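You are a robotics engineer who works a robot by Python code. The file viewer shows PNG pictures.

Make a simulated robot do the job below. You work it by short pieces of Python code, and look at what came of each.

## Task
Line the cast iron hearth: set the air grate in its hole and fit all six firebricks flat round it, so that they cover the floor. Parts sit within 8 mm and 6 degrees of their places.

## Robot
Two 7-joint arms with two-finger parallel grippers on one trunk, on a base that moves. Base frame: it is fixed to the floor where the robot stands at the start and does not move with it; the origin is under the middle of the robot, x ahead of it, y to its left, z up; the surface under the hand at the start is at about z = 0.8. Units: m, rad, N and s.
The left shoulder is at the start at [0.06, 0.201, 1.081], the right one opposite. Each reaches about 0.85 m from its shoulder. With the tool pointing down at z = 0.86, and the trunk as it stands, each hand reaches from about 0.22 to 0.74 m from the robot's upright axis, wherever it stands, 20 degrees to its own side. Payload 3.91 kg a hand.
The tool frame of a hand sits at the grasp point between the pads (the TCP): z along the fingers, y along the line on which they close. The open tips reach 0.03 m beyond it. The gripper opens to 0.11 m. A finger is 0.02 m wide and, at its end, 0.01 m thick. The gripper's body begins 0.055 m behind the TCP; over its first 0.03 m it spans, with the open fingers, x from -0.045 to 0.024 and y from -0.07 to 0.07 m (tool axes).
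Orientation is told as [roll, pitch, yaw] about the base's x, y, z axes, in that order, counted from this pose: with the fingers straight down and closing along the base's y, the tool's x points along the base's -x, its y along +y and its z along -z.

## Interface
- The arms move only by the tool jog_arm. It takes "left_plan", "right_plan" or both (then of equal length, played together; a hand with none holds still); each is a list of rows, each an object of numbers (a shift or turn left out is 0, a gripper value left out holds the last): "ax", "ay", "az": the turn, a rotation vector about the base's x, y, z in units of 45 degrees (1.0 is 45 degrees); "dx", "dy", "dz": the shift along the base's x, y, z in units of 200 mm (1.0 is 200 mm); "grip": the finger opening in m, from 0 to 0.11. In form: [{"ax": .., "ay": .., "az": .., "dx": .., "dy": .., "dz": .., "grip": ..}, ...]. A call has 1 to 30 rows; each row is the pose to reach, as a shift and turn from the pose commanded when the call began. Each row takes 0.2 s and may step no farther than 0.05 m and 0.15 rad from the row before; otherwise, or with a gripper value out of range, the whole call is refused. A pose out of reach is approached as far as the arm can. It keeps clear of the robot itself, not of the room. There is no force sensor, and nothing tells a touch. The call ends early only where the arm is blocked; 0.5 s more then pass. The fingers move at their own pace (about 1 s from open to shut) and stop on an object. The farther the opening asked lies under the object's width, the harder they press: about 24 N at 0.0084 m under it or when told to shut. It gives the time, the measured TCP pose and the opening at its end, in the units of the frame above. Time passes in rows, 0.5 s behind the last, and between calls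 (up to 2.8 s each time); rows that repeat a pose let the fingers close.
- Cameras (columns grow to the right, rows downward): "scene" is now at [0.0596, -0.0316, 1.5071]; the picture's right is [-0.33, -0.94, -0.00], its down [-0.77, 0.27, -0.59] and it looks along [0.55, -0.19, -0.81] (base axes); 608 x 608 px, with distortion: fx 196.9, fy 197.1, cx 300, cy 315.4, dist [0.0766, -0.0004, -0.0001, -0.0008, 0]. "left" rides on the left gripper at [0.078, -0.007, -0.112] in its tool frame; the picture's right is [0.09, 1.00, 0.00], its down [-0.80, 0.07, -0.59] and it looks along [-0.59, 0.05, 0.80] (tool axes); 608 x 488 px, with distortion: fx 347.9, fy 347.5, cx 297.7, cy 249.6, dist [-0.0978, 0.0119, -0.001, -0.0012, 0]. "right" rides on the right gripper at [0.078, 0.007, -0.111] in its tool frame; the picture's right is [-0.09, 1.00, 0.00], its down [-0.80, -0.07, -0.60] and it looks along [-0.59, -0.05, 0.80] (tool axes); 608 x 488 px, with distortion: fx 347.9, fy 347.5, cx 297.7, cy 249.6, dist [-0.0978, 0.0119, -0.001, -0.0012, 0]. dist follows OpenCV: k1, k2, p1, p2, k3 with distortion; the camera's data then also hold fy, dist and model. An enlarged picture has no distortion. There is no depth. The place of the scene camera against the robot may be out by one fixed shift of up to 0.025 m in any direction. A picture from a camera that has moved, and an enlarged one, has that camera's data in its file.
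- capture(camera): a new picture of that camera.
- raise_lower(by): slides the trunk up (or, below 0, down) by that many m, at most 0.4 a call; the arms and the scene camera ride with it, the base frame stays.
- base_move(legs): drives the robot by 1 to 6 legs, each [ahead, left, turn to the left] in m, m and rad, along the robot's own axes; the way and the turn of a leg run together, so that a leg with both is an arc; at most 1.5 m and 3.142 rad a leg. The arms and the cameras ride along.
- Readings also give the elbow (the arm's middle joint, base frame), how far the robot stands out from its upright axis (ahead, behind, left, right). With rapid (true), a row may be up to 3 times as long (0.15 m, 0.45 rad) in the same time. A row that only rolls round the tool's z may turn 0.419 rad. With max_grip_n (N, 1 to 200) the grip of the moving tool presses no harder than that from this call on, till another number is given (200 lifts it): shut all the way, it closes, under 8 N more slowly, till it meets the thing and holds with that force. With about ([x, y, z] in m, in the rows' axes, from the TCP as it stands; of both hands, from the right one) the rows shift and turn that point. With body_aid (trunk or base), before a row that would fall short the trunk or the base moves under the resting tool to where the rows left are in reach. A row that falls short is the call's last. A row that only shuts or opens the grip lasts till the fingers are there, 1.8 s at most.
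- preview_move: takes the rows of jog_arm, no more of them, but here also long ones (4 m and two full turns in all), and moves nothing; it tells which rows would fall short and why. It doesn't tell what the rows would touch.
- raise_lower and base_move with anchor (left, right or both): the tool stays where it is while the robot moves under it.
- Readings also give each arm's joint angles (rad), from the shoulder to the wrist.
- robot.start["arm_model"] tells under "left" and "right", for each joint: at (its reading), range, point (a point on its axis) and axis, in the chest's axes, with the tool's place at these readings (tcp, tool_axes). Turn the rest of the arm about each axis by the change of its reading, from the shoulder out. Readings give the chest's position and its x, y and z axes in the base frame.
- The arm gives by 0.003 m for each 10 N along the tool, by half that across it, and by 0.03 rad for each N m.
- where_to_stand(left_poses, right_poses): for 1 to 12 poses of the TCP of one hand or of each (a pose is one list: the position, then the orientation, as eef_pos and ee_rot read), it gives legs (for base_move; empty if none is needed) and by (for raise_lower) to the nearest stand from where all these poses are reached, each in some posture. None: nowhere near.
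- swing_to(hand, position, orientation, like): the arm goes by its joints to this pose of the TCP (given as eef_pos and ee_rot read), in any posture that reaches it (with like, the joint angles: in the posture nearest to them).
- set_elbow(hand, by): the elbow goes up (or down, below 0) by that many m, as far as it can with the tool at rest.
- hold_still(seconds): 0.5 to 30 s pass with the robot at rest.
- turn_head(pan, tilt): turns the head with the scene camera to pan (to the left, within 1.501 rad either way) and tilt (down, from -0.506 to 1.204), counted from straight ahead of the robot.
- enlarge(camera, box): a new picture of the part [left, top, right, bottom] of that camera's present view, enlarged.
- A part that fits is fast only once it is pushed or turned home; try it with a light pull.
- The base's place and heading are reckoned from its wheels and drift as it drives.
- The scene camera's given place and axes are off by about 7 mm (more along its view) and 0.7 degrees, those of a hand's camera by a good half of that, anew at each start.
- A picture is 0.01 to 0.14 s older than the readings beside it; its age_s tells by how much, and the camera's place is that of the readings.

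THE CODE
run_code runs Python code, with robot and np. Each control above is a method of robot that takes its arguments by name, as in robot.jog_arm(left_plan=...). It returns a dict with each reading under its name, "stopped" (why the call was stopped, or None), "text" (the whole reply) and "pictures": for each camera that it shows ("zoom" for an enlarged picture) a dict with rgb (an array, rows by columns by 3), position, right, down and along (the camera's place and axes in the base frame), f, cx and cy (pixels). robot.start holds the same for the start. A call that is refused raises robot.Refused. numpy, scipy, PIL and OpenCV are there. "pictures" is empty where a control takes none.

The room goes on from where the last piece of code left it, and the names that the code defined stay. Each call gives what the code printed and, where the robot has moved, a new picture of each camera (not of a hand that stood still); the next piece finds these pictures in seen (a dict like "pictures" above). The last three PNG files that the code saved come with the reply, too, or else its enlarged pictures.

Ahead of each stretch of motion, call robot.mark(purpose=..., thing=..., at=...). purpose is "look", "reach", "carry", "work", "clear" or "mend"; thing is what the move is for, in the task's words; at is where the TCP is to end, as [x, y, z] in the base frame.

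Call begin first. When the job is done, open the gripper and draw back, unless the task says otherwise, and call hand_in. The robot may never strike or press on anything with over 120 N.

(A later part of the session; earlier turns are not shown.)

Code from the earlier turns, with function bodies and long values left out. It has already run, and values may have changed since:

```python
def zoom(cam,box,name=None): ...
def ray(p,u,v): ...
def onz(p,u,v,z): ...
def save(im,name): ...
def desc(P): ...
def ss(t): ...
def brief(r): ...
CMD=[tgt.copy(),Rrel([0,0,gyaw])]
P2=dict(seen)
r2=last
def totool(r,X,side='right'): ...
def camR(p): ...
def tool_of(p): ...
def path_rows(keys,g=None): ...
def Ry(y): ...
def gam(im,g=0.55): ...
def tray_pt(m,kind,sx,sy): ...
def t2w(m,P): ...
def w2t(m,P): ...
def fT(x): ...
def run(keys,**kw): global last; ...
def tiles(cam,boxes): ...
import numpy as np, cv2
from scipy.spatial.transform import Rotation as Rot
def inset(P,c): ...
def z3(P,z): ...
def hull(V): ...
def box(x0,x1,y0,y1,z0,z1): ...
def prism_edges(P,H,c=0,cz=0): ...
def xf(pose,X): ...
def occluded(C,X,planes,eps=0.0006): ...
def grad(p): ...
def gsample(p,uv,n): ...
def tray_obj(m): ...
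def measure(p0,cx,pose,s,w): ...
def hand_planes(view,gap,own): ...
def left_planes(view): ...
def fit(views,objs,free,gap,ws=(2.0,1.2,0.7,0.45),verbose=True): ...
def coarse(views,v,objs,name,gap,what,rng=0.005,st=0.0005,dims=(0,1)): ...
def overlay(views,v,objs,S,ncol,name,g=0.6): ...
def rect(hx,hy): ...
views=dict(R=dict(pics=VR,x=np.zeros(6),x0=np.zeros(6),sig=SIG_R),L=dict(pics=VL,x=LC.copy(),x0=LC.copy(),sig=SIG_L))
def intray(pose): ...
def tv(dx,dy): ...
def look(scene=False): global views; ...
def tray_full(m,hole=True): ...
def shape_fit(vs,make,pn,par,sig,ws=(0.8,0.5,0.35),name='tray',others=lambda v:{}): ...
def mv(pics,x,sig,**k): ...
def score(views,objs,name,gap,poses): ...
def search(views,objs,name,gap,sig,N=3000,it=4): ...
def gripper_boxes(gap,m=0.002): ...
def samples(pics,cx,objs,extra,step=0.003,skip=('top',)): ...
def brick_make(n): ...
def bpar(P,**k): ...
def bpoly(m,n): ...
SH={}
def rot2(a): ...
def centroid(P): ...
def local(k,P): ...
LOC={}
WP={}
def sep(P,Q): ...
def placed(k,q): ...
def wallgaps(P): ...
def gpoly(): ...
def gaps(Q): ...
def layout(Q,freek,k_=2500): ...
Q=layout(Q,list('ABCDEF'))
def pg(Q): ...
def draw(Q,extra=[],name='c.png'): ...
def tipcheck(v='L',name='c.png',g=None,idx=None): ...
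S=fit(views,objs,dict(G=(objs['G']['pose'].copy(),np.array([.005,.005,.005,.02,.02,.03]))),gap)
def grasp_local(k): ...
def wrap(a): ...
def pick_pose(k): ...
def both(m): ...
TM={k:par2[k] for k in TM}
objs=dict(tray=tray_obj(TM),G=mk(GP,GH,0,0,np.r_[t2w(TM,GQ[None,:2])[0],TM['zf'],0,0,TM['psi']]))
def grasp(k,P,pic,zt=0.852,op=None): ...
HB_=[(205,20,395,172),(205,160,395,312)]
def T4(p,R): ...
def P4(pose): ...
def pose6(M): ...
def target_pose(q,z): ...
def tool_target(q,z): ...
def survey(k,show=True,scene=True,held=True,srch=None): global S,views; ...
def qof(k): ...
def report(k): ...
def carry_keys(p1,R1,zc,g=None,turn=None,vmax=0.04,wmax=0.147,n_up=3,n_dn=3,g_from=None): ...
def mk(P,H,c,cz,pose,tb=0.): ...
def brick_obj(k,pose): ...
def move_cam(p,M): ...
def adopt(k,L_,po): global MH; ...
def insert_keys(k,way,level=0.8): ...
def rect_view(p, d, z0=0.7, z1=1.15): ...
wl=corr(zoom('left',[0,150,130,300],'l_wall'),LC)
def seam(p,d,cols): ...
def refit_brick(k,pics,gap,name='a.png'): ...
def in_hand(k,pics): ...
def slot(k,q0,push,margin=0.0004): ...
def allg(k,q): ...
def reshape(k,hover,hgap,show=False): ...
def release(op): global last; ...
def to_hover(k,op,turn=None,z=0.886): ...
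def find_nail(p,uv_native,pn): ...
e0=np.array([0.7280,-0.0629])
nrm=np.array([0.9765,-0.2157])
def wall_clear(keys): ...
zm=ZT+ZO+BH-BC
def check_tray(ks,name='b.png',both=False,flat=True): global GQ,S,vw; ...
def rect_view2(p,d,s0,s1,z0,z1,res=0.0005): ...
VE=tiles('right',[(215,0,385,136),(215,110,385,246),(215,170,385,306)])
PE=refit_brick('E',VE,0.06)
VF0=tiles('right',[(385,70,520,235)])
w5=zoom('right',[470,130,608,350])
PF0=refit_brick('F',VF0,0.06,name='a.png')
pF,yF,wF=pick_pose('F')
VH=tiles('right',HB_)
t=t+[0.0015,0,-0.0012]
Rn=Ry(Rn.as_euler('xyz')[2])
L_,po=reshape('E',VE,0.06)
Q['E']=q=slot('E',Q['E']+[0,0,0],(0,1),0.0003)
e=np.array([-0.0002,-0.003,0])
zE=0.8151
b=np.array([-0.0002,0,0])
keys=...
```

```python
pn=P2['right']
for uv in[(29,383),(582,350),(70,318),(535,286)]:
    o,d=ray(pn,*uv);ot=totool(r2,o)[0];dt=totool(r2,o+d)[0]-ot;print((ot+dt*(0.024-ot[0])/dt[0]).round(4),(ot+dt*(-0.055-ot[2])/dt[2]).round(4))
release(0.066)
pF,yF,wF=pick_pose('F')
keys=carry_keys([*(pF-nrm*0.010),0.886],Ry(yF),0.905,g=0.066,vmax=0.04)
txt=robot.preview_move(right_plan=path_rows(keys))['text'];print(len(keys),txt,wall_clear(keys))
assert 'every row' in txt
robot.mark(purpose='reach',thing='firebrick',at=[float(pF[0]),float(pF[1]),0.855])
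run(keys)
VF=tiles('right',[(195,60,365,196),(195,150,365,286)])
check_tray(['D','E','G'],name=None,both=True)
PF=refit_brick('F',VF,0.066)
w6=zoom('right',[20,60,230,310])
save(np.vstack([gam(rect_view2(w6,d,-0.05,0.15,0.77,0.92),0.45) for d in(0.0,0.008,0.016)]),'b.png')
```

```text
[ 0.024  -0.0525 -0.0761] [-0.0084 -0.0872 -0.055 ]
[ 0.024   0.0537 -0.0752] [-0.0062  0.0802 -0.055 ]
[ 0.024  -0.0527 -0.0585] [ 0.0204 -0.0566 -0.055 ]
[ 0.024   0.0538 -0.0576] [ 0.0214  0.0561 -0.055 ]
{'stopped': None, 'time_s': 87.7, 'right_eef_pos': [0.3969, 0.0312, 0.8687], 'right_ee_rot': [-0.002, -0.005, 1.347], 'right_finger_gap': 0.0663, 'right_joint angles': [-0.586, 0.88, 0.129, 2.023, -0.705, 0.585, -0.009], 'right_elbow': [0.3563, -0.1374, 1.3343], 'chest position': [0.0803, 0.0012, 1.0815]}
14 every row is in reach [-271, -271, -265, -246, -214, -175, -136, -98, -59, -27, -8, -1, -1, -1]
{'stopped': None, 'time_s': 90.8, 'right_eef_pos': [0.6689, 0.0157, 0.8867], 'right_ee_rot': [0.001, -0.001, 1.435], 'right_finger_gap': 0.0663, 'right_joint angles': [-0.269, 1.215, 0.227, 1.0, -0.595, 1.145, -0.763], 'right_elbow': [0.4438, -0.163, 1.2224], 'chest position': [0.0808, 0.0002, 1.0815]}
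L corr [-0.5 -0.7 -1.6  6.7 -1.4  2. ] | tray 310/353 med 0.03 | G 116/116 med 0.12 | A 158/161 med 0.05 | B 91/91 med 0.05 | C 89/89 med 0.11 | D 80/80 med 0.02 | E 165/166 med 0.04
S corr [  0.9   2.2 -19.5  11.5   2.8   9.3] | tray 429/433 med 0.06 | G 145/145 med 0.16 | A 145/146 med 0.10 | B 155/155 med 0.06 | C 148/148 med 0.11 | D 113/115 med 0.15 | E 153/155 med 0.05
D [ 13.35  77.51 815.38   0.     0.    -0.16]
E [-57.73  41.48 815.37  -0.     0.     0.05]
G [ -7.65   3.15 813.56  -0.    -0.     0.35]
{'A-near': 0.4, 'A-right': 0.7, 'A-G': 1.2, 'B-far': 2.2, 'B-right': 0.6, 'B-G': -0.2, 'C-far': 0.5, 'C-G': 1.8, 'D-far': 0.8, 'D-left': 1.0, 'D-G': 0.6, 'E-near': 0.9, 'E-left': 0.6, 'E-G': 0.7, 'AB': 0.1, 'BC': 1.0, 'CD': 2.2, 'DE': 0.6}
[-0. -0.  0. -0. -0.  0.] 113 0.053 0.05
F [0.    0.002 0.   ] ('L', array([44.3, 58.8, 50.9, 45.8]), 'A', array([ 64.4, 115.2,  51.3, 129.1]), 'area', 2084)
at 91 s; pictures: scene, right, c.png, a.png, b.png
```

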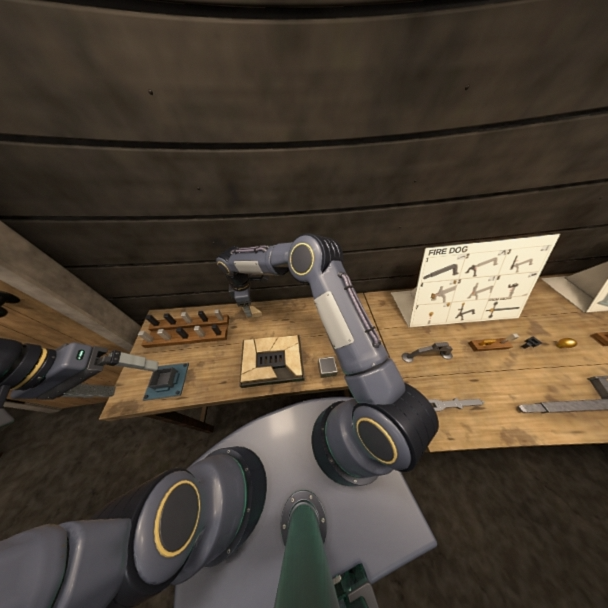

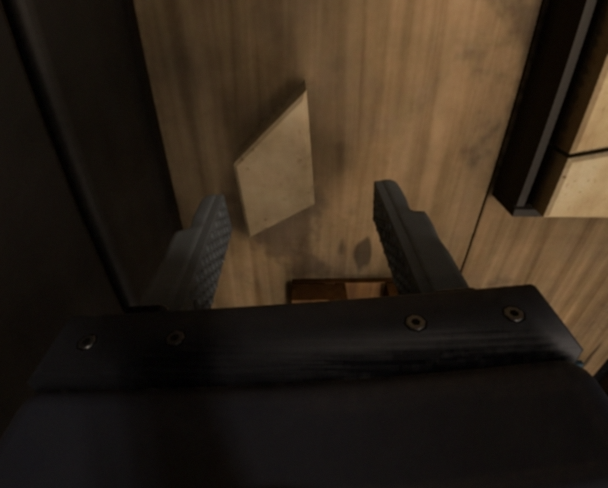

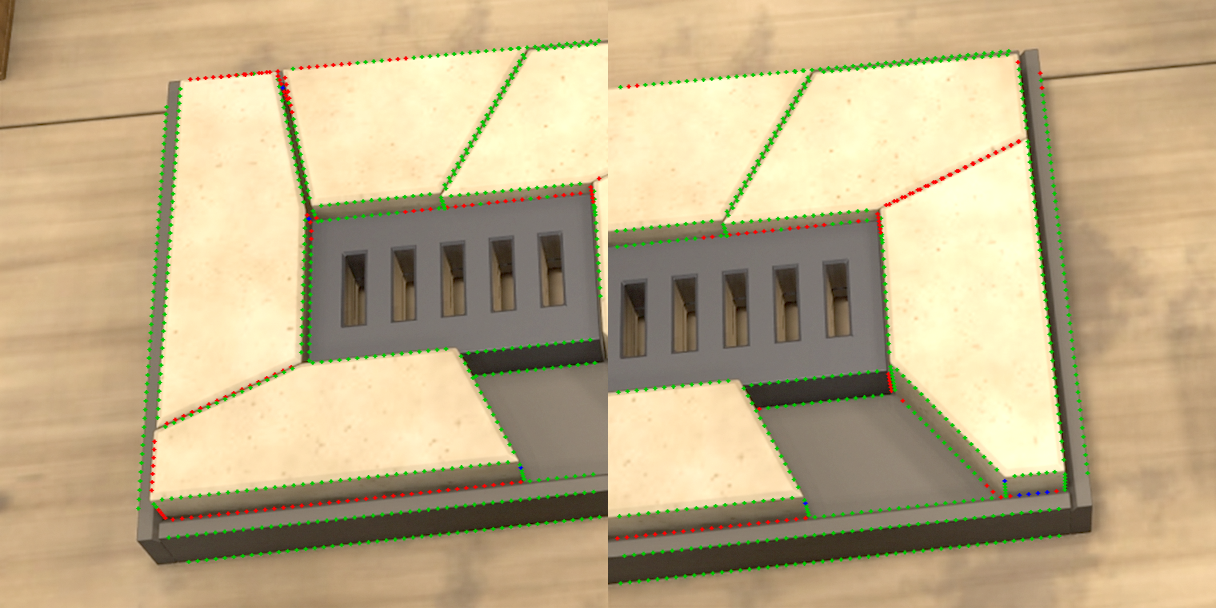

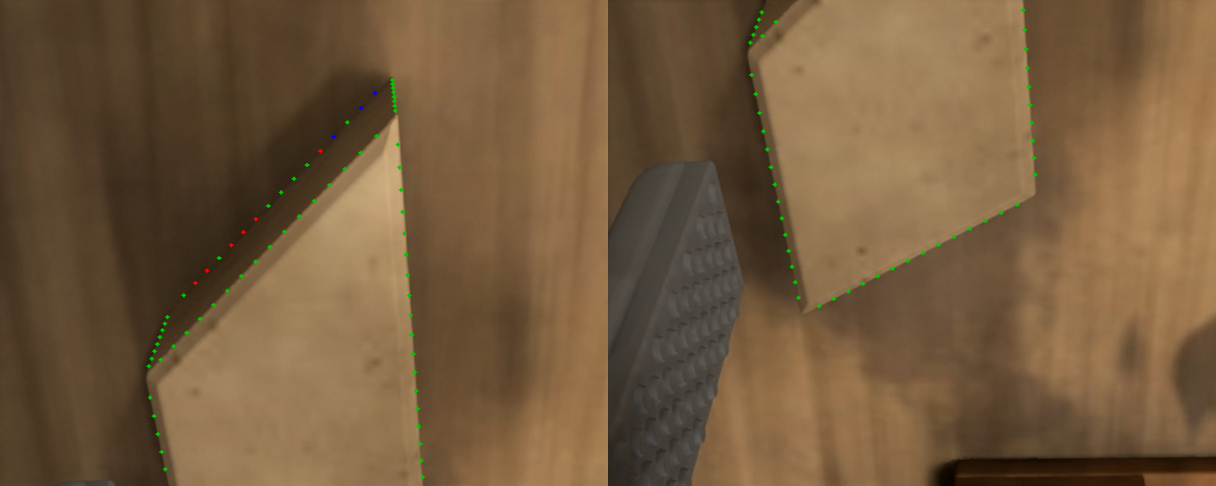

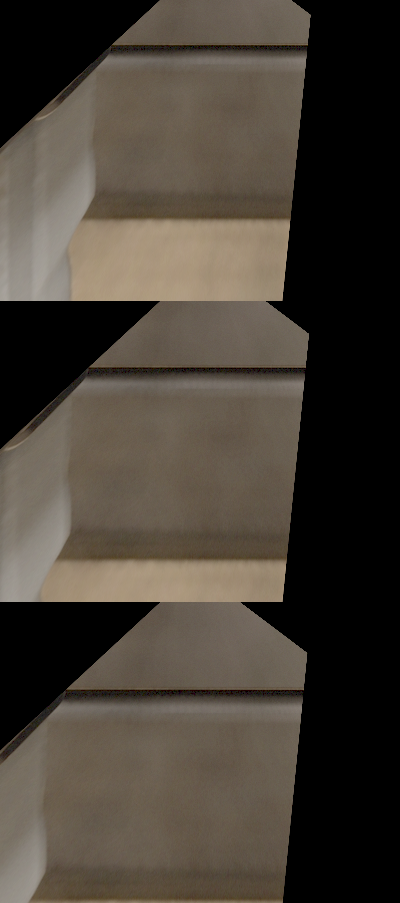

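```python
SH['F']=PF;LOC['F'],WP['F']=local('F',PF)
pF,yF,wF=pick_pose('F');tp,tR=tool_of(VF[0]);print((pF-e0)@nrm,(pF-tp[:2]))
def grasp(k,P,pic,zt):
    p,y,w=pick_pose(k);tp,tR=tool_of(pic)
    t=CMD[0]+np.r_[p-tp[:2],zt-tp[2]]
    Rn=Ry(CMD[1].as_euler('xyz')[2]+wrap(y-tR.as_euler('xyz')[2]))
    dR=(Rn*CMD[1].inv()).as_rotvec();keys=[]
    for s,sz in[(0.4,0.08),(0.85,0.3),(1,0.6),(1,0.88),(1,1)]:keys.append((CMD[0]+(t-CMD[0])*[s,s,sz],Rot.from_rotvec(dR*s)*CMD[1],None))
    keys.append((t,Rn,round(w-0.014,4)))
    robot.mark(purpose='reach',thing='firebrick',at=t.tolist())
    return run(keys)
grasp('F',PF,VF[0],0.8552)
VH=tiles('right',HB_)
MH=in_hand('F',VH)
GQ=np.array([-0.00745,0.00325,-0.002]);objs['G']['pose']=np.r_[t2w(TM,GQ[None,:2])[0],TM['zf'],0,0,TM['psi']+GQ[2]]
def centre_F():
    d={n:qof(n) for n in objs if n in LOC and n!='F'};d['F']=Q['F'];q=slot_x=d['F'].copy()
    best=None
    for x in np.arange(-0.059,-0.054,0.0001):
        for y in np.arange(-0.041,-0.033,0.0001):
            P=placed('F',np.array([x,y,0]));g=[wallgaps(P)[1],sep(P,gpoly()),sep(P,placed('E',d['E'])),sep(P,placed('A',d['A']))]
            c=np.exp(-2000*np.array(g)).sum()
            if best is None or c<best[0]:best=(c,x,y)
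    return np.array([best[1],best[2],0])
Q['F']=centre_F();allg('F',Q['F']);print(Q['F'])
t,Rn=tool_target(Q['F'],0.851);print(t,np.degrees(Rn.as_euler('xyz')))
t=t+[0.0012,0,-0.0005];Rn=Ry(Rn.as_euler('xyz')[2]+0.003)
keys=carry_keys(t,Rn,0.916)
print(len(keys),robot.preview_move(right_plan=path_rows(keys))['text'])
```

```text
-0.06314345080125001 [ 0.0125856  -0.00190945]
{'stopped': None, 'time_s': 92.8, 'right_eef_pos': [0.6817, 0.0158, 0.8554], 'right_ee_rot': [0.0, -0.003, 1.433], 'right_finger_gap': 0.04, 'right_joint angles': [-0.253, 1.3, 0.216, 0.92, -0.602, 1.127, -0.791], 'right_elbow': [0.4548, -0.1541, 1.1933], 'chest position': [0.0808, 0.0002, 1.0815]}
R corr [ 0.  0. -0. -0.  0.  0.] | F 80/81 med 0.06
pose [ 0.6791  0.0133  0.8042  0.0091 -0.0007 -0.1353] in hand [-0.0046  0.0008 -0.0508  0.0076 -0.0053 -1.5755]
{'A-near': 0.4, 'A-right': 0.7, 'A-G': 1.5, 'B-far': 2.2, 'B-right': 0.6, 'B-G': 0.0, 'C-far': 0.5, 'C-G': 1.3, 'D-far': 0.8, 'D-left': 1.0, 'D-G': 0.7, 'E-near': 0.9, 'E-left': 0.6, 'E-G': 1.1, 'F-near': 1.0, 'F-G': 1.2, 'AB': 0.1, 'BC': 1.0, 'CD': 2.2, 'DE': 0.6, 'EF': 1.3, 'FA': 1.3}
[-0.0565 -0.0362  0.    ]
[ 0.38337498 -0.03660609  0.90172026] [ 0.30566425  0.43205098 77.51168739]
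15 every row is in reach
at 93 s; pictures: scene, right, 414_zoom.png, 415_zoom.png
```

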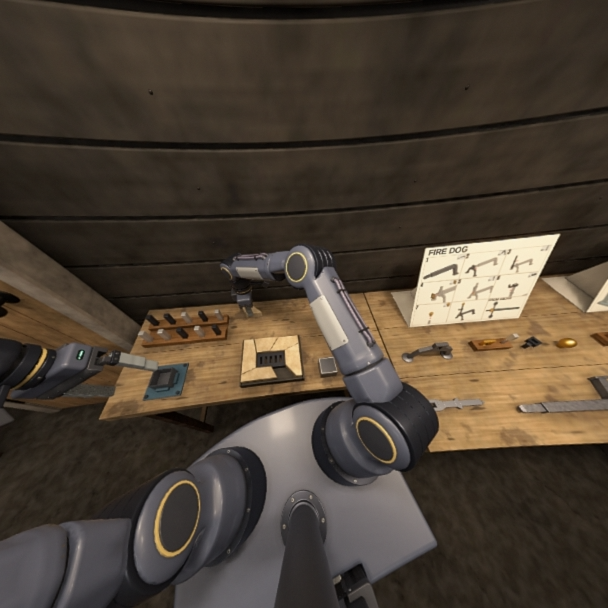

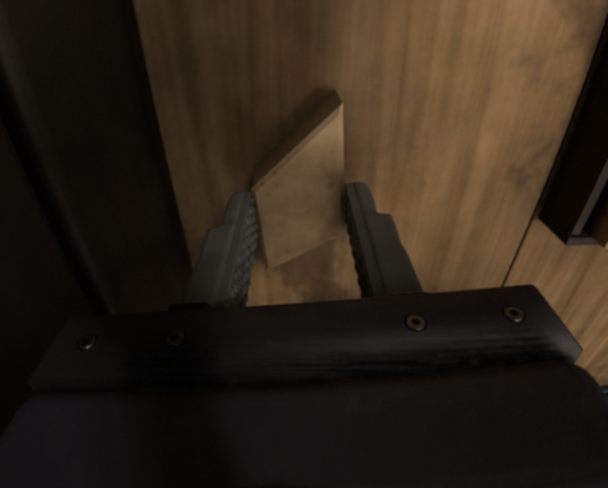

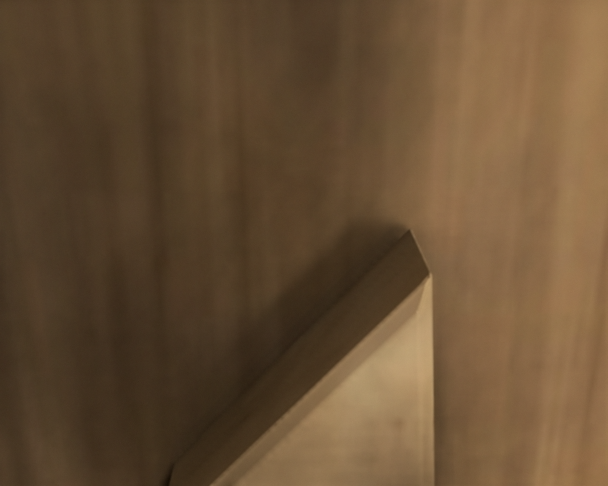

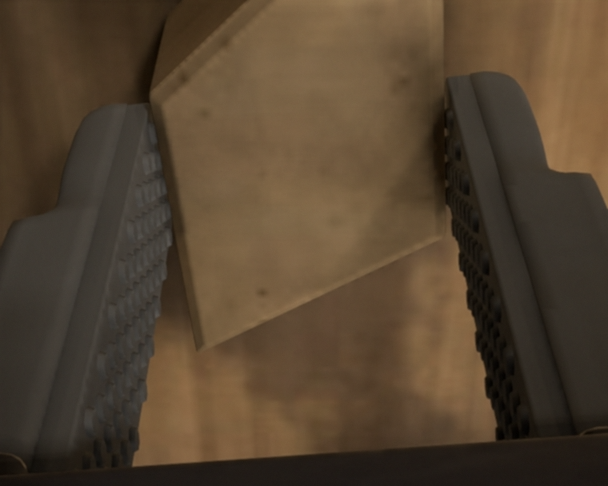

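```python
robot.mark(purpose='carry',thing='firebrick',at=[float(t[0]),float(t[1]),0.866])
run(keys)
survey('F',show=False)
L_,po=reshape('F',VF,0.066);print(intray(po))
overlay(views,'R',objs,S,3,'a.png');overlay(views,'L',objs,S,2,'b.png');overlay(views,'S',objs,S,2,'c.png')
```

```text
{'stopped': None, 'time_s': 96.1, 'right_eef_pos': [0.3822, -0.0373, 0.9024], 'right_ee_rot': [-0.002, 0.0, 1.359], 'right_finger_gap': 0.04, 'right_joint angles': [-0.466, 0.656, 0.15, 2.211, -0.712, 0.604, -0.108], 'right_elbow': [0.3228, -0.2033, 1.3646], 'chest position': [0.0801, 0.0013, 1.0801]}
[array([-0.0005, -0.    ]), array([-0.001, -0.001]), array([-0.0005, -0.    ])]
R corr [ 1.9  0.6  1.8 -5.5  9.4 -2.8] | tray 88/93 med 0.28 | G 29/29 med 0.24 | A 127/130 med 0.06 | B 75/78 med 0.09 | C 32/32 med 0.09 | E 13/13 med 0.31 | F 82/89 med 0.13
L corr [-0.4 -0.8 -1.7  6.6 -1.3  2.1] | tray 320/352 med 0.03 | G 85/86 med 0.06 | A 65/65 med 0.09 | B 90/90 med 0.05 | C 89/89 med 0.09 | D 80/80 med 0.02 | E 164/166 med 0.03 | F 87/88 med 0.13
S corr [  1.3   2.9 -19.7  10.7   3.2   9.1] | tray 203/203 med 0.06 | G 13/13 med 0.14 | A 53/53 med 0.05 | B 12/12 med 0.08 | D 78/78 med 0.14 | E 48/48 med 0.13 | F 33/33 med 0.04
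pred [-56.89 -35.35 851.69   0.16   0.04   0.54]
fit  [-56.87 -35.4  850.12  -0.51   0.08   0.1 ] target [-56.5 -36.2]
{'A-near': 0.4, 'A-right': 0.7, 'A-G': 1.5, 'B-far': 2.2, 'B-right': 0.6, 'B-G': 0.0, 'C-far': 0.5, 'C-G': 1.3, 'D-far': 0.8, 'D-left': 1.0, 'D-G': 0.7, 'E-near': 0.9, 'E-left': 0.6, 'E-G': 1.1, 'F-near': 0.6, 'F-G': 1.6, 'AB': 0.1, 'BC': 1.0, 'CD': 2.2, 'DE': 0.6, 'EF': 0.5, 'FA': 2.2}
tool [ 0.3833 -0.0357  0.9025] [0.0071 0.0062 1.361 ] cmd [ 0.3846 -0.0366  0.9012] [0.     0.     1.3558]
bottom z [849.8 850.  850.5 850.2]
[ 1.9  0.8  1.7 -5.2  9.5 -2.9] 89 0.048 0.0
[-0.4 -0.8 -1.7  6.5 -1.3  2.1] 90 0.046 0.03
[  1.3   2.8 -19.7  10.6   3.2   9.1] 33 0.092 0.03
[ 1.   0.1  2.9 -4.2  4.2  9.7] 117 0.037 0.01
('L', array([44.3, 59.6, 51.6, 46.1]), 'A', array([ 65. , 115.2,  51.2, 128.7]), 'area', 2123)
[[20.9, 36.4], [-19.2, 17.5], [-19.2, -42.0], [21.0, -9.7]] was [[20.9, 36.1], [-19.1, 17.2], [-19.1, -41.6], [20.6, -9.7]]
[-56.93 -34.88 850.63  -0.12  -0.06   0.4 ]
at 96 s; pictures: scene, right, a.png, b.png, c.png
```

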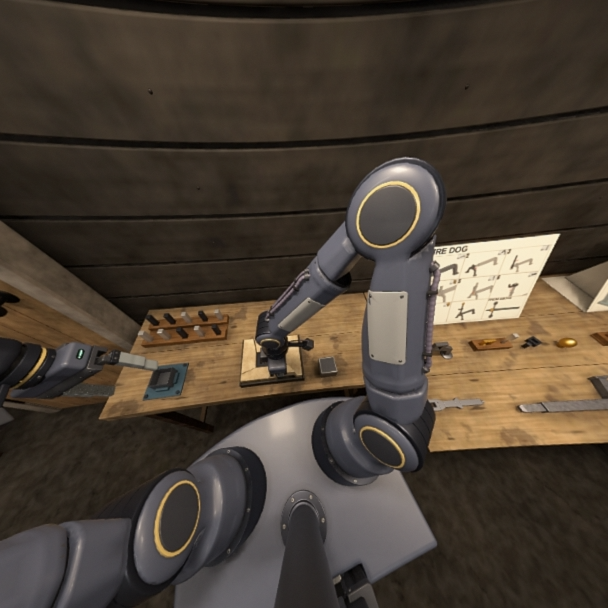

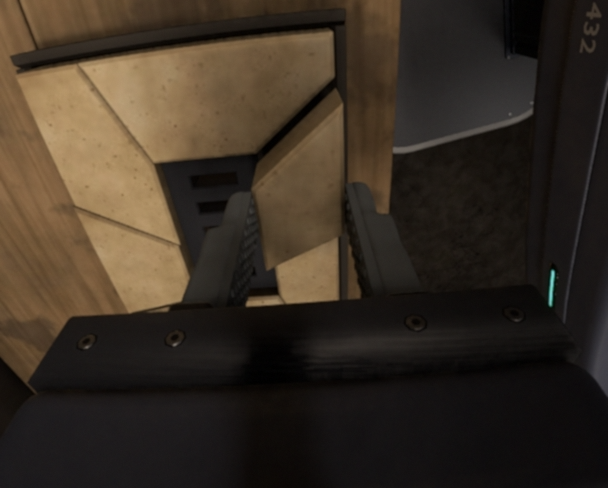

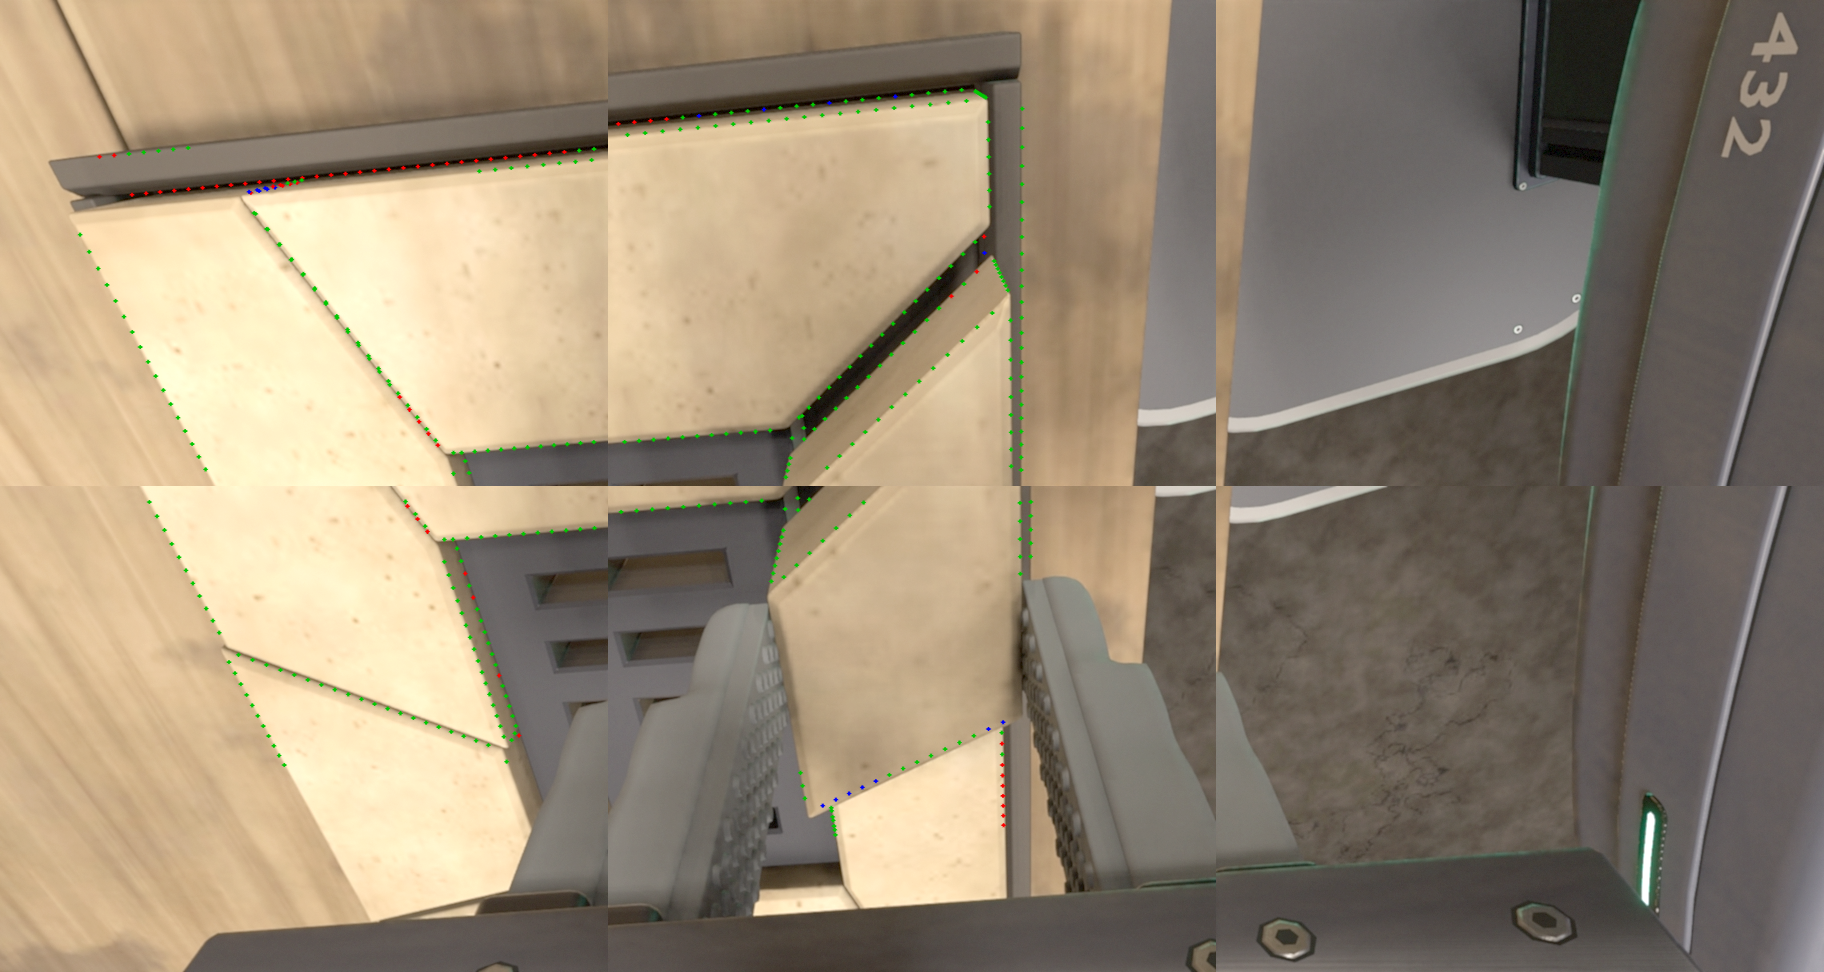

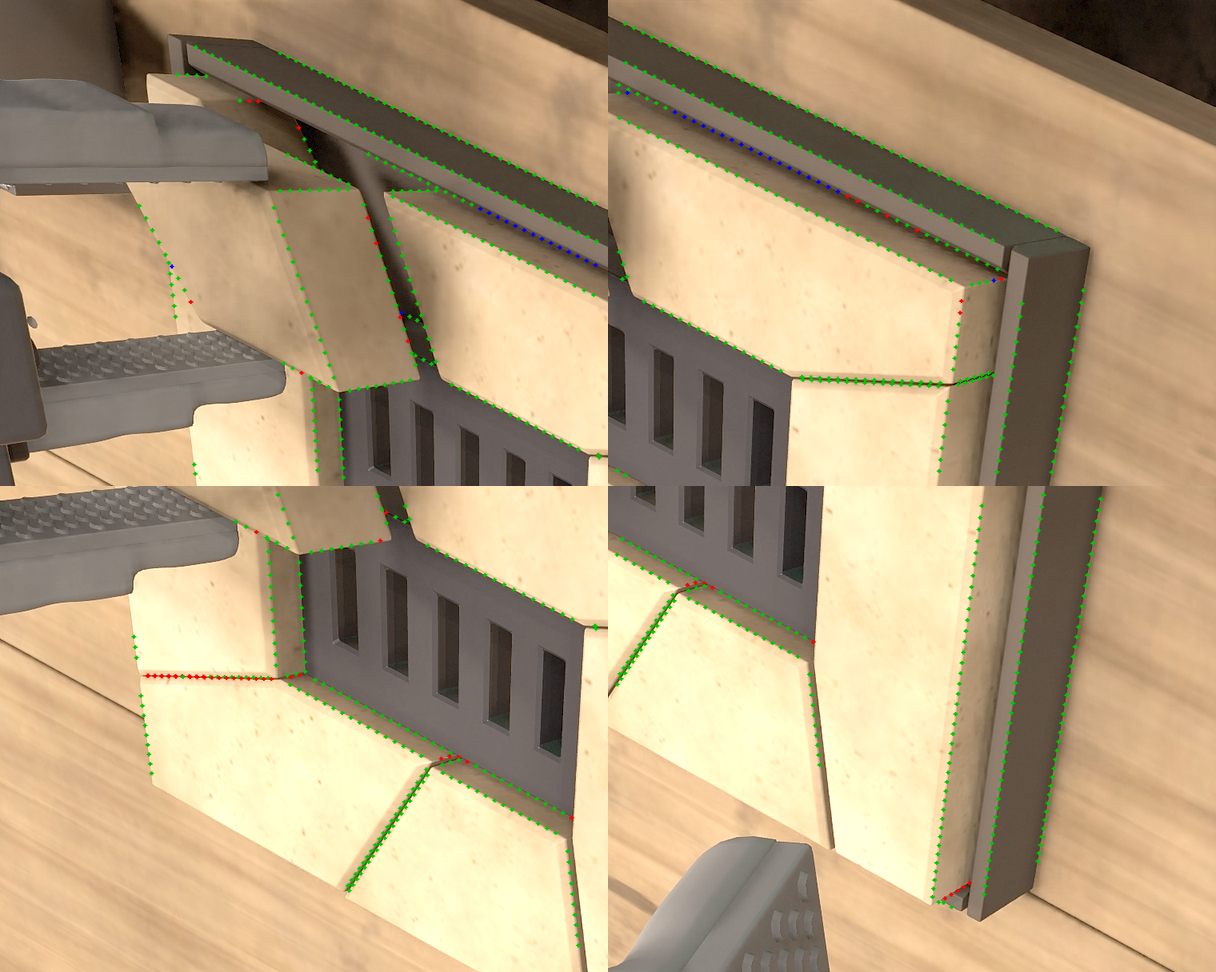

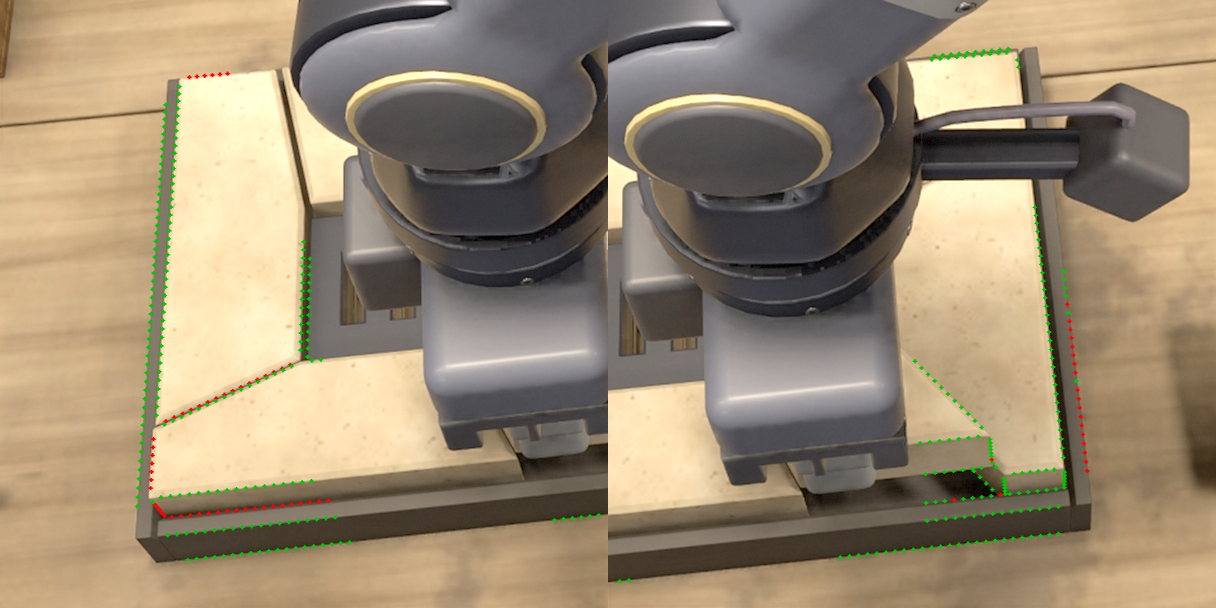

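```python
adopt('F',L_,po)
Q['F']=q=centre_F();allg('F',q);print(q)
zE=0.8151
keys=insert_keys('F',[(q,0.8497),(q,0.847),(q,0.8425),(q,0.837),(q,0.831),(q,0.825),(q,0.8195),(q,zE+0.0012),(q,zE)])
robot.mark(purpose='carry',thing='firebrick',at=keys[-1][0].tolist())
run(keys)
survey('F',show=False);overlay(views,'L',objs,S,2,'b.png');overlay(views,'R',objs,S,3,'a.png')
```

```text
{'A-near': 0.4, 'A-right': 0.7, 'A-G': 1.5, 'B-far': 2.2, 'B-right': 0.6, 'B-G': 0.0, 'C-far': 0.5, 'C-G': 1.3, 'D-far': 0.8, 'D-left': 1.0, 'D-G': 0.7, 'E-near': 0.9, 'E-left': 0.6, 'E-G': 1.1, 'F-near': 0.9, 'F-G': 1.0, 'AB': 0.1, 'BC': 1.0, 'CD': 2.2, 'DE': 0.6, 'EF': 1.1, 'FA': 1.0}
[-0.0565 -0.0363  0.    ]
tip z at end 0.837
{'stopped': None, 'time_s': 98.2, 'right_eef_pos': [0.3825, -0.0366, 0.8678], 'right_ee_rot': [0.0, 0.0, 1.35], 'right_finger_gap': 0.04, 'right_joint angles': [-0.499, 0.763, 0.063, 2.215, -0.799, 0.485, -0.03], 'right_elbow': [0.3434, -0.18, 1.3508], 'chest position': [0.0801, 0.0013, 1.0802]}
[array([-0.001,  0.002]), array([-0.0005, -0.001 ]), array([-0.001, -0.   ])]
R corr [ 2.6 -1.1  0.7 -5.3  9.6 -5.7] | tray 75/76 med 0.04 | G 17/17 med 0.16 | A 124/127 med 0.06 | B 81/83 med 0.09 | C 28/28 med 0.03 | E 16/16 med 0.07 | F 54/54 med 0.04
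L corr [-0.2 -0.7 -1.8  6.8 -0.9  2.1] | tray 288/327 med 0.03 | G 68/68 med 0.08 | A 31/31 med 0.11 | B 73/73 med 0.04 | C 89/89 med 0.09 | D 80/80 med 0.02 | E 163/166 med 0.03 | F 40/42 med 0.04
S corr [  0.9   2.3 -20.1  11.4   2.5   9.2] | tray 179/185 med 0.06 | G 14/14 med 0.15 | A 54/54 med 0.04 | B 18/19 med 0.14 | D 79/79 med 0.15 | E 55/55 med 0.11 | F 25/25 med 0.06
pred [-55.92 -35.98 815.8   -0.15   0.08  -0.23]
fit  [-55.92 -35.85 815.8    0.18   0.24  -0.26] target [-56.5 -36.3]
{'A-near': 0.4, 'A-right': 0.7, 'A-G': 1.5, 'B-far': 2.2, 'B-right': 0.6, 'B-G': 0.0, 'C-far': 0.5, 'C-G': 1.3, 'D-far': 0.8, 'D-left': 1.0, 'D-G': 0.7, 'E-near': 0.9, 'E-left': 0.6, 'E-G': 1.1, 'F-near': 1.3, 'F-G': 0.5, 'AB': 0.1, 'BC': 1.0, 'CD': 2.2, 'DE': 0.6, 'EF': 0.9, 'FA': 1.0}
tool [ 0.3842 -0.037   0.8676] [0.0088 0.0071 1.3499] cmd [ 0.3847 -0.0382  0.8657] [ 0.0009 -0.0017  1.3488]
bottom z [815.8 815.9 815.7 815.7]
at 98 s; pictures: scene, right, b.png, a.png
```

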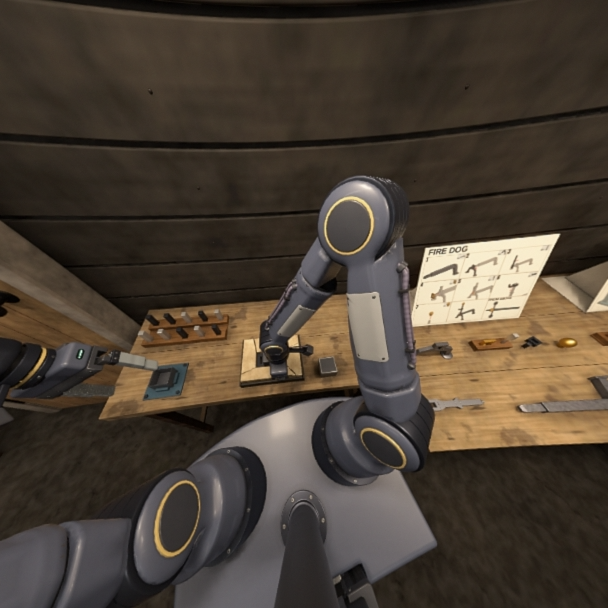

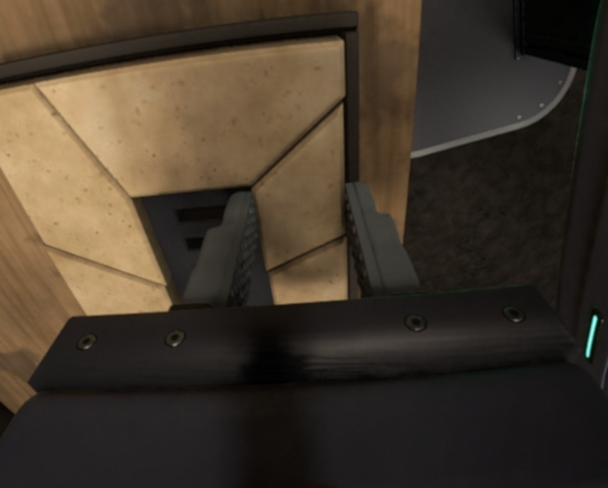

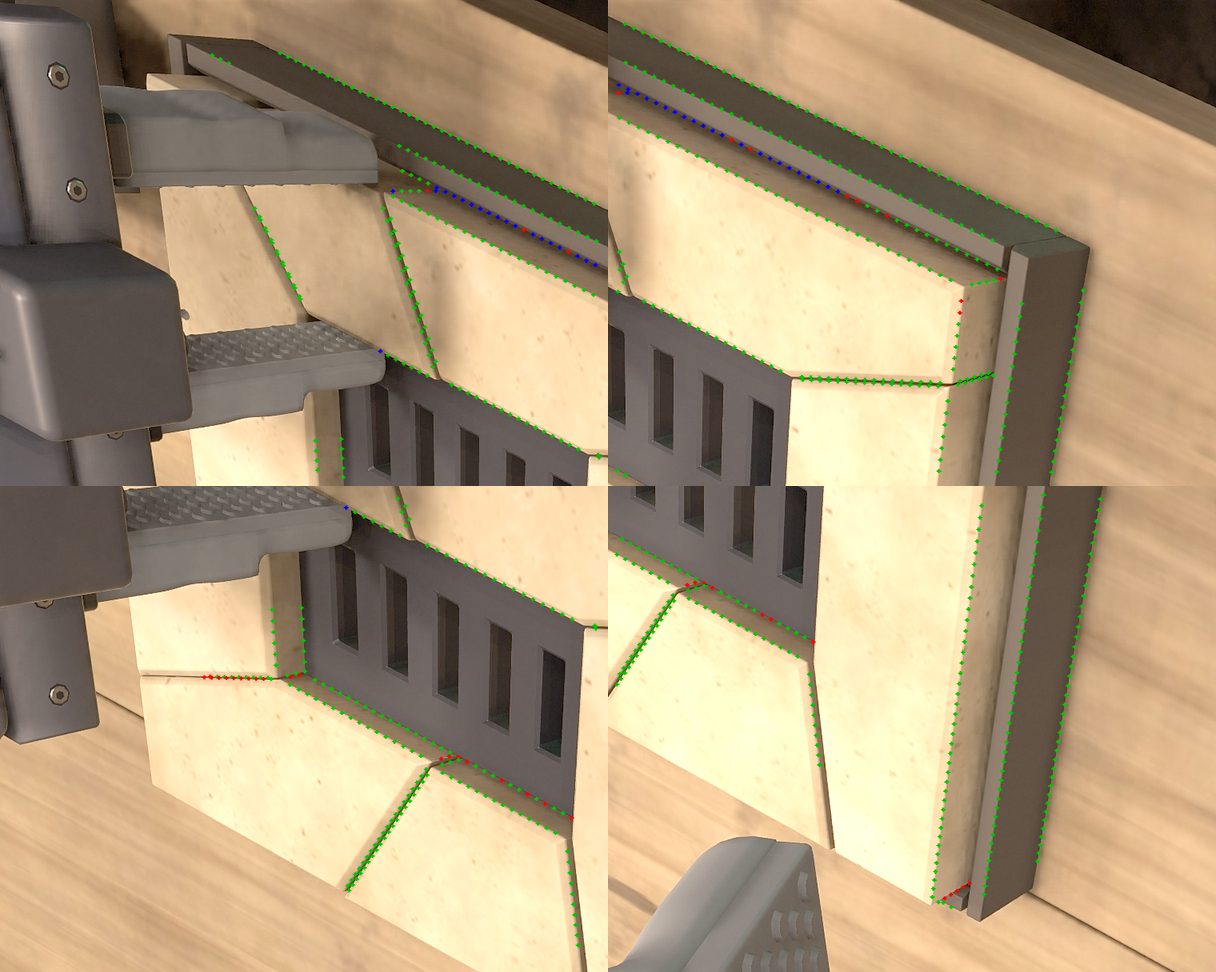

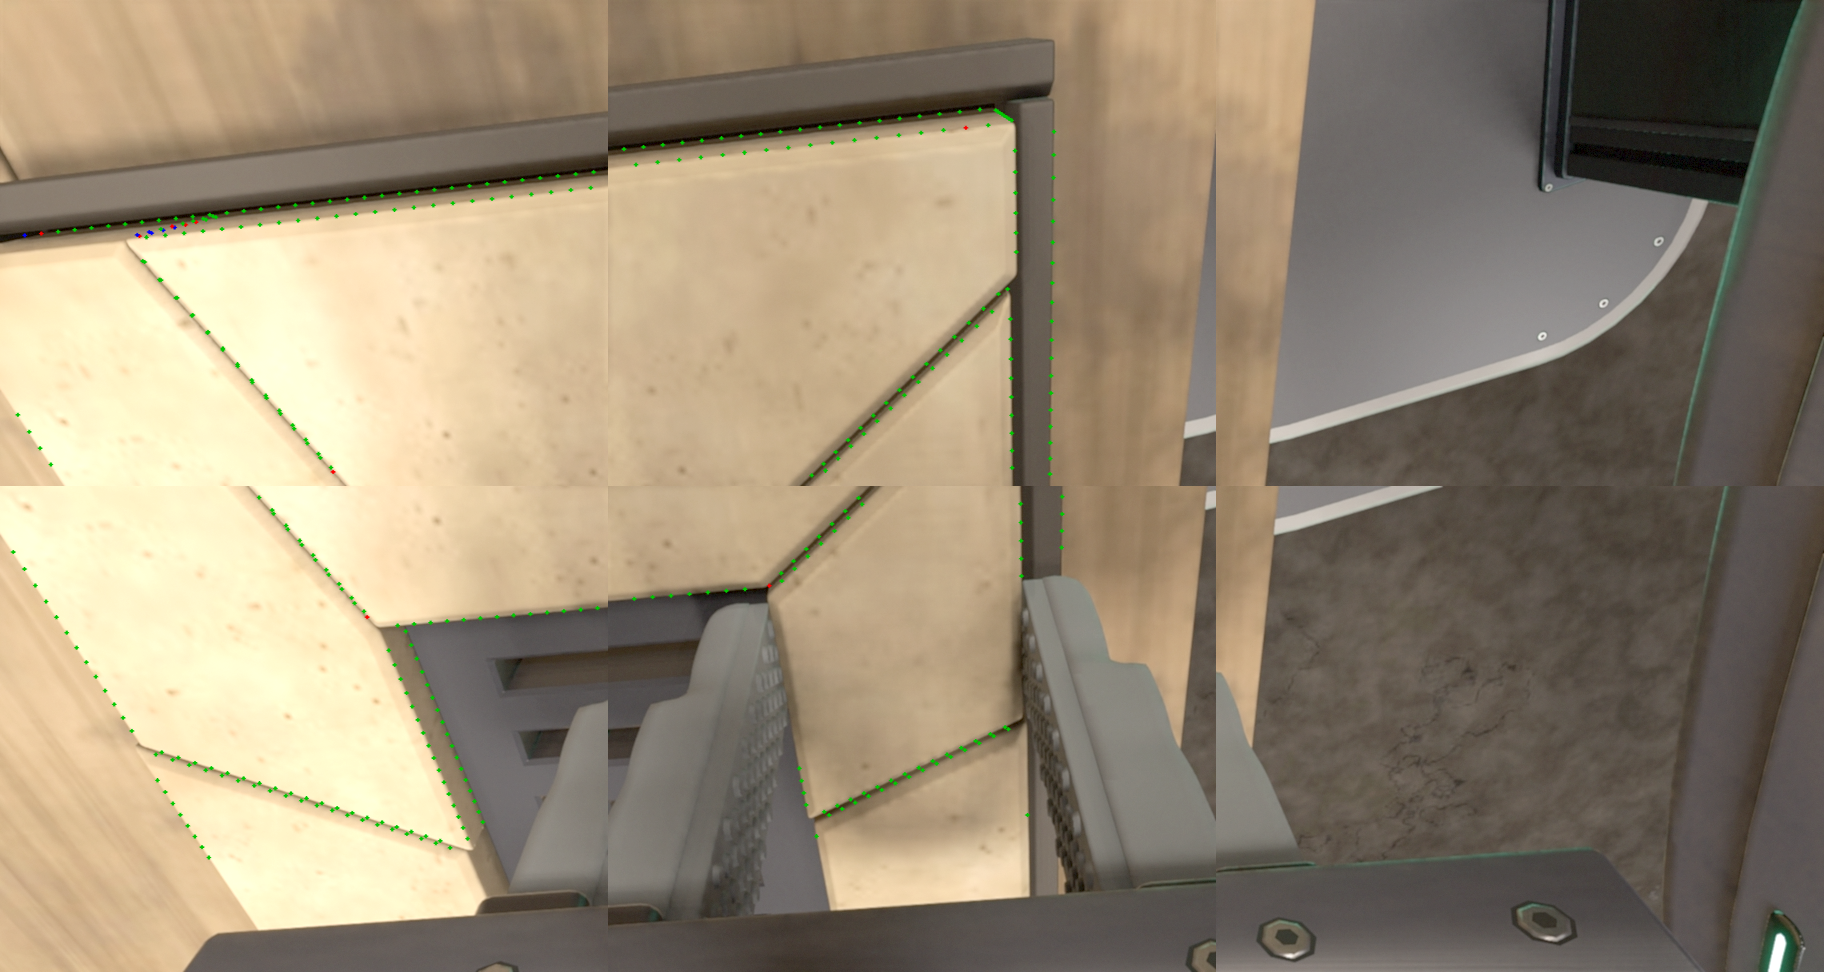

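```python
release(0.062)
p0=CMD[0].copy();p1=np.array([0.42,-0.24,1.02]);keys=[];N=11
for i in range(1,N+1):
    p=p0+(p1-p0)*ss((i-2)/(N-2));p[2]=p0[2]+(p1[2]-p0[2])*ss(i/(N-2))
    keys.append((p,CMD[1],0.062 if i<4 else 0.11))
robot.mark(purpose='clear',thing='firebrick',at=p1.tolist())
run(keys)
check_tray(['A','B','C','D','E','F','G'],name=None,flat=False)
a=zoom('scene',[130,255,400,420]);b=zoom('left',[65,0,255,205]);c=zoom('scene',[232,325,314,395])
save(a['rgb'],'a.png');save(b['rgb'],'b.png');save(c['rgb'],'c.png')
```

```text
{'stopped': None, 'time_s': 98.9, 'right_eef_pos': [0.3824, -0.0382, 0.8653], 'right_ee_rot': [0.0, 0.001, 1.35], 'right_finger_gap': 0.062, 'right_joint angles': [-0.497, 0.766, 0.063, 2.213, -0.801, 0.485, -0.03], 'right_elbow': [0.3452, -0.1766, 1.348], 'chest position': [0.0801, 0.0013, 1.0801]}
{'stopped': None, 'time_s': 102.2, 'right_eef_pos': [0.4182, -0.2382, 1.0205], 'right_ee_rot': [-0.001, -0.003, 1.35], 'right_finger_gap': 0.11, 'right_joint angles': [0.054, 0.084, 0.108, 2.129, -0.429, 0.99, -1.049], 'right_elbow': [0.1681, -0.3182, 1.3937], 'chest position': [0.0805, 0.0004, 1.0803]}
L corr [-1.3 -1.9  0.4  6.8 -3.6  2. ] | tray 296/355 med 0.03 | G 83/84 med 0.05 | A 137/137 med 0.04 | B 91/91 med 0.11 | C 89/89 med 0.04 | D 79/79 med 0.05 | E 164/167 med 0.03 | F 88/95 med 0.04
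S corr [  1.8   2.6 -19.   11.2   4.3   8.8] | tray 421/432 med 0.05 | G 74/74 med 0.18 | A 122/127 med 0.07 | B 153/153 med 0.07 | C 145/146 med 0.06 | D 114/116 med 0.16 | E 156/156 med 0.05 | F 136/136 med 0.05
A [-17.39 -76.18 815.43  -0.03   0.07  -0.02]
B [ 47.65 -50.74 815.33  -0.01  -0.04  -0.37]
C [ 51.15  22.57 815.56  -0.09   0.61  -0.16]
D [ 13.12  77.58 815.48   0.14   0.3   -0.24]
E [-57.74  41.47 815.53  -0.09  -0.02   0.05]
F [-55.99 -35.91 815.54   0.33   0.31  -0.11]
G [ -7.22   3.08 813.57   0.     0.     0.06]
{'A-near': 0.3, 'A-right': 0.7, 'A-G': 1.2, 'B-far': 2.1, 'B-right': 0.5, 'B-G': -0.4, 'C-far': 0.9, 'C-G': 0.8, 'D-far': 1.0, 'D-left': 0.8, 'D-G': 0.9, 'E-near': 0.9, 'E-left': 0.6, 'E-G': 1.3, 'F-near': 1.3, 'F-G': 0.9, 'AB': 0.0, 'BC': 0.8, 'CD': 2.3, 'DE': 0.4, 'EF': 0.9, 'FA': 1.0}
at 102 s; pictures: scene, right, a.png, b.png, c.png
```

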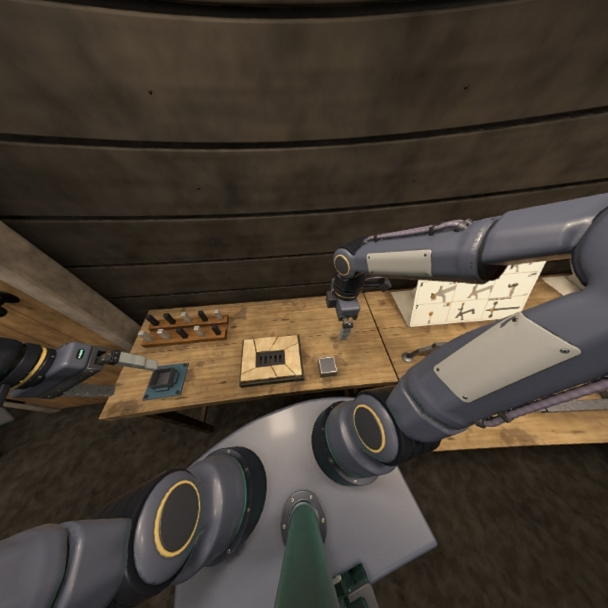

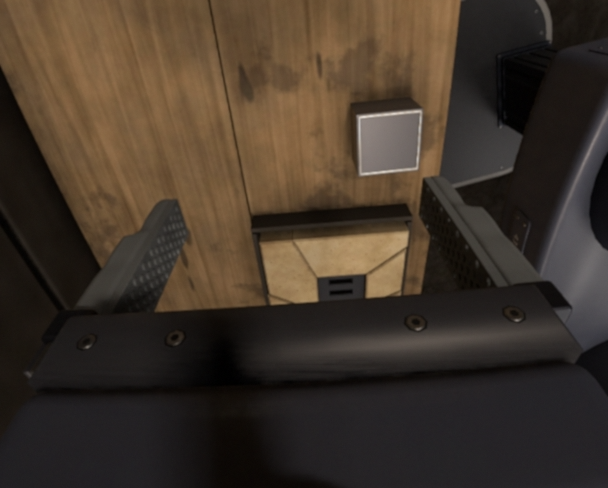

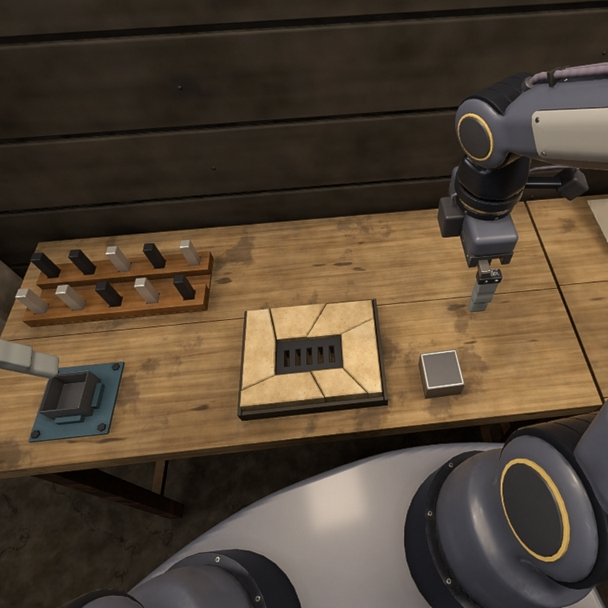

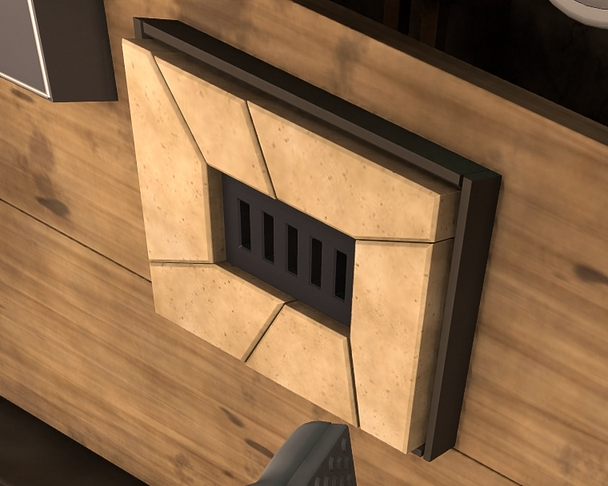

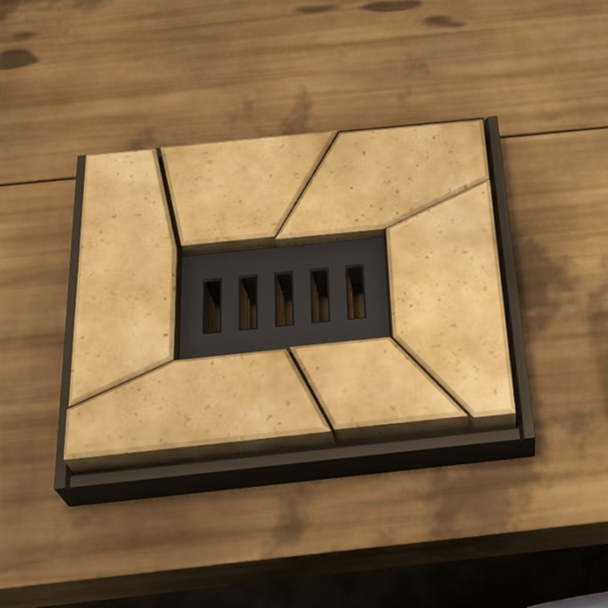

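Request:
hand_in()

```text
Handed in.
```

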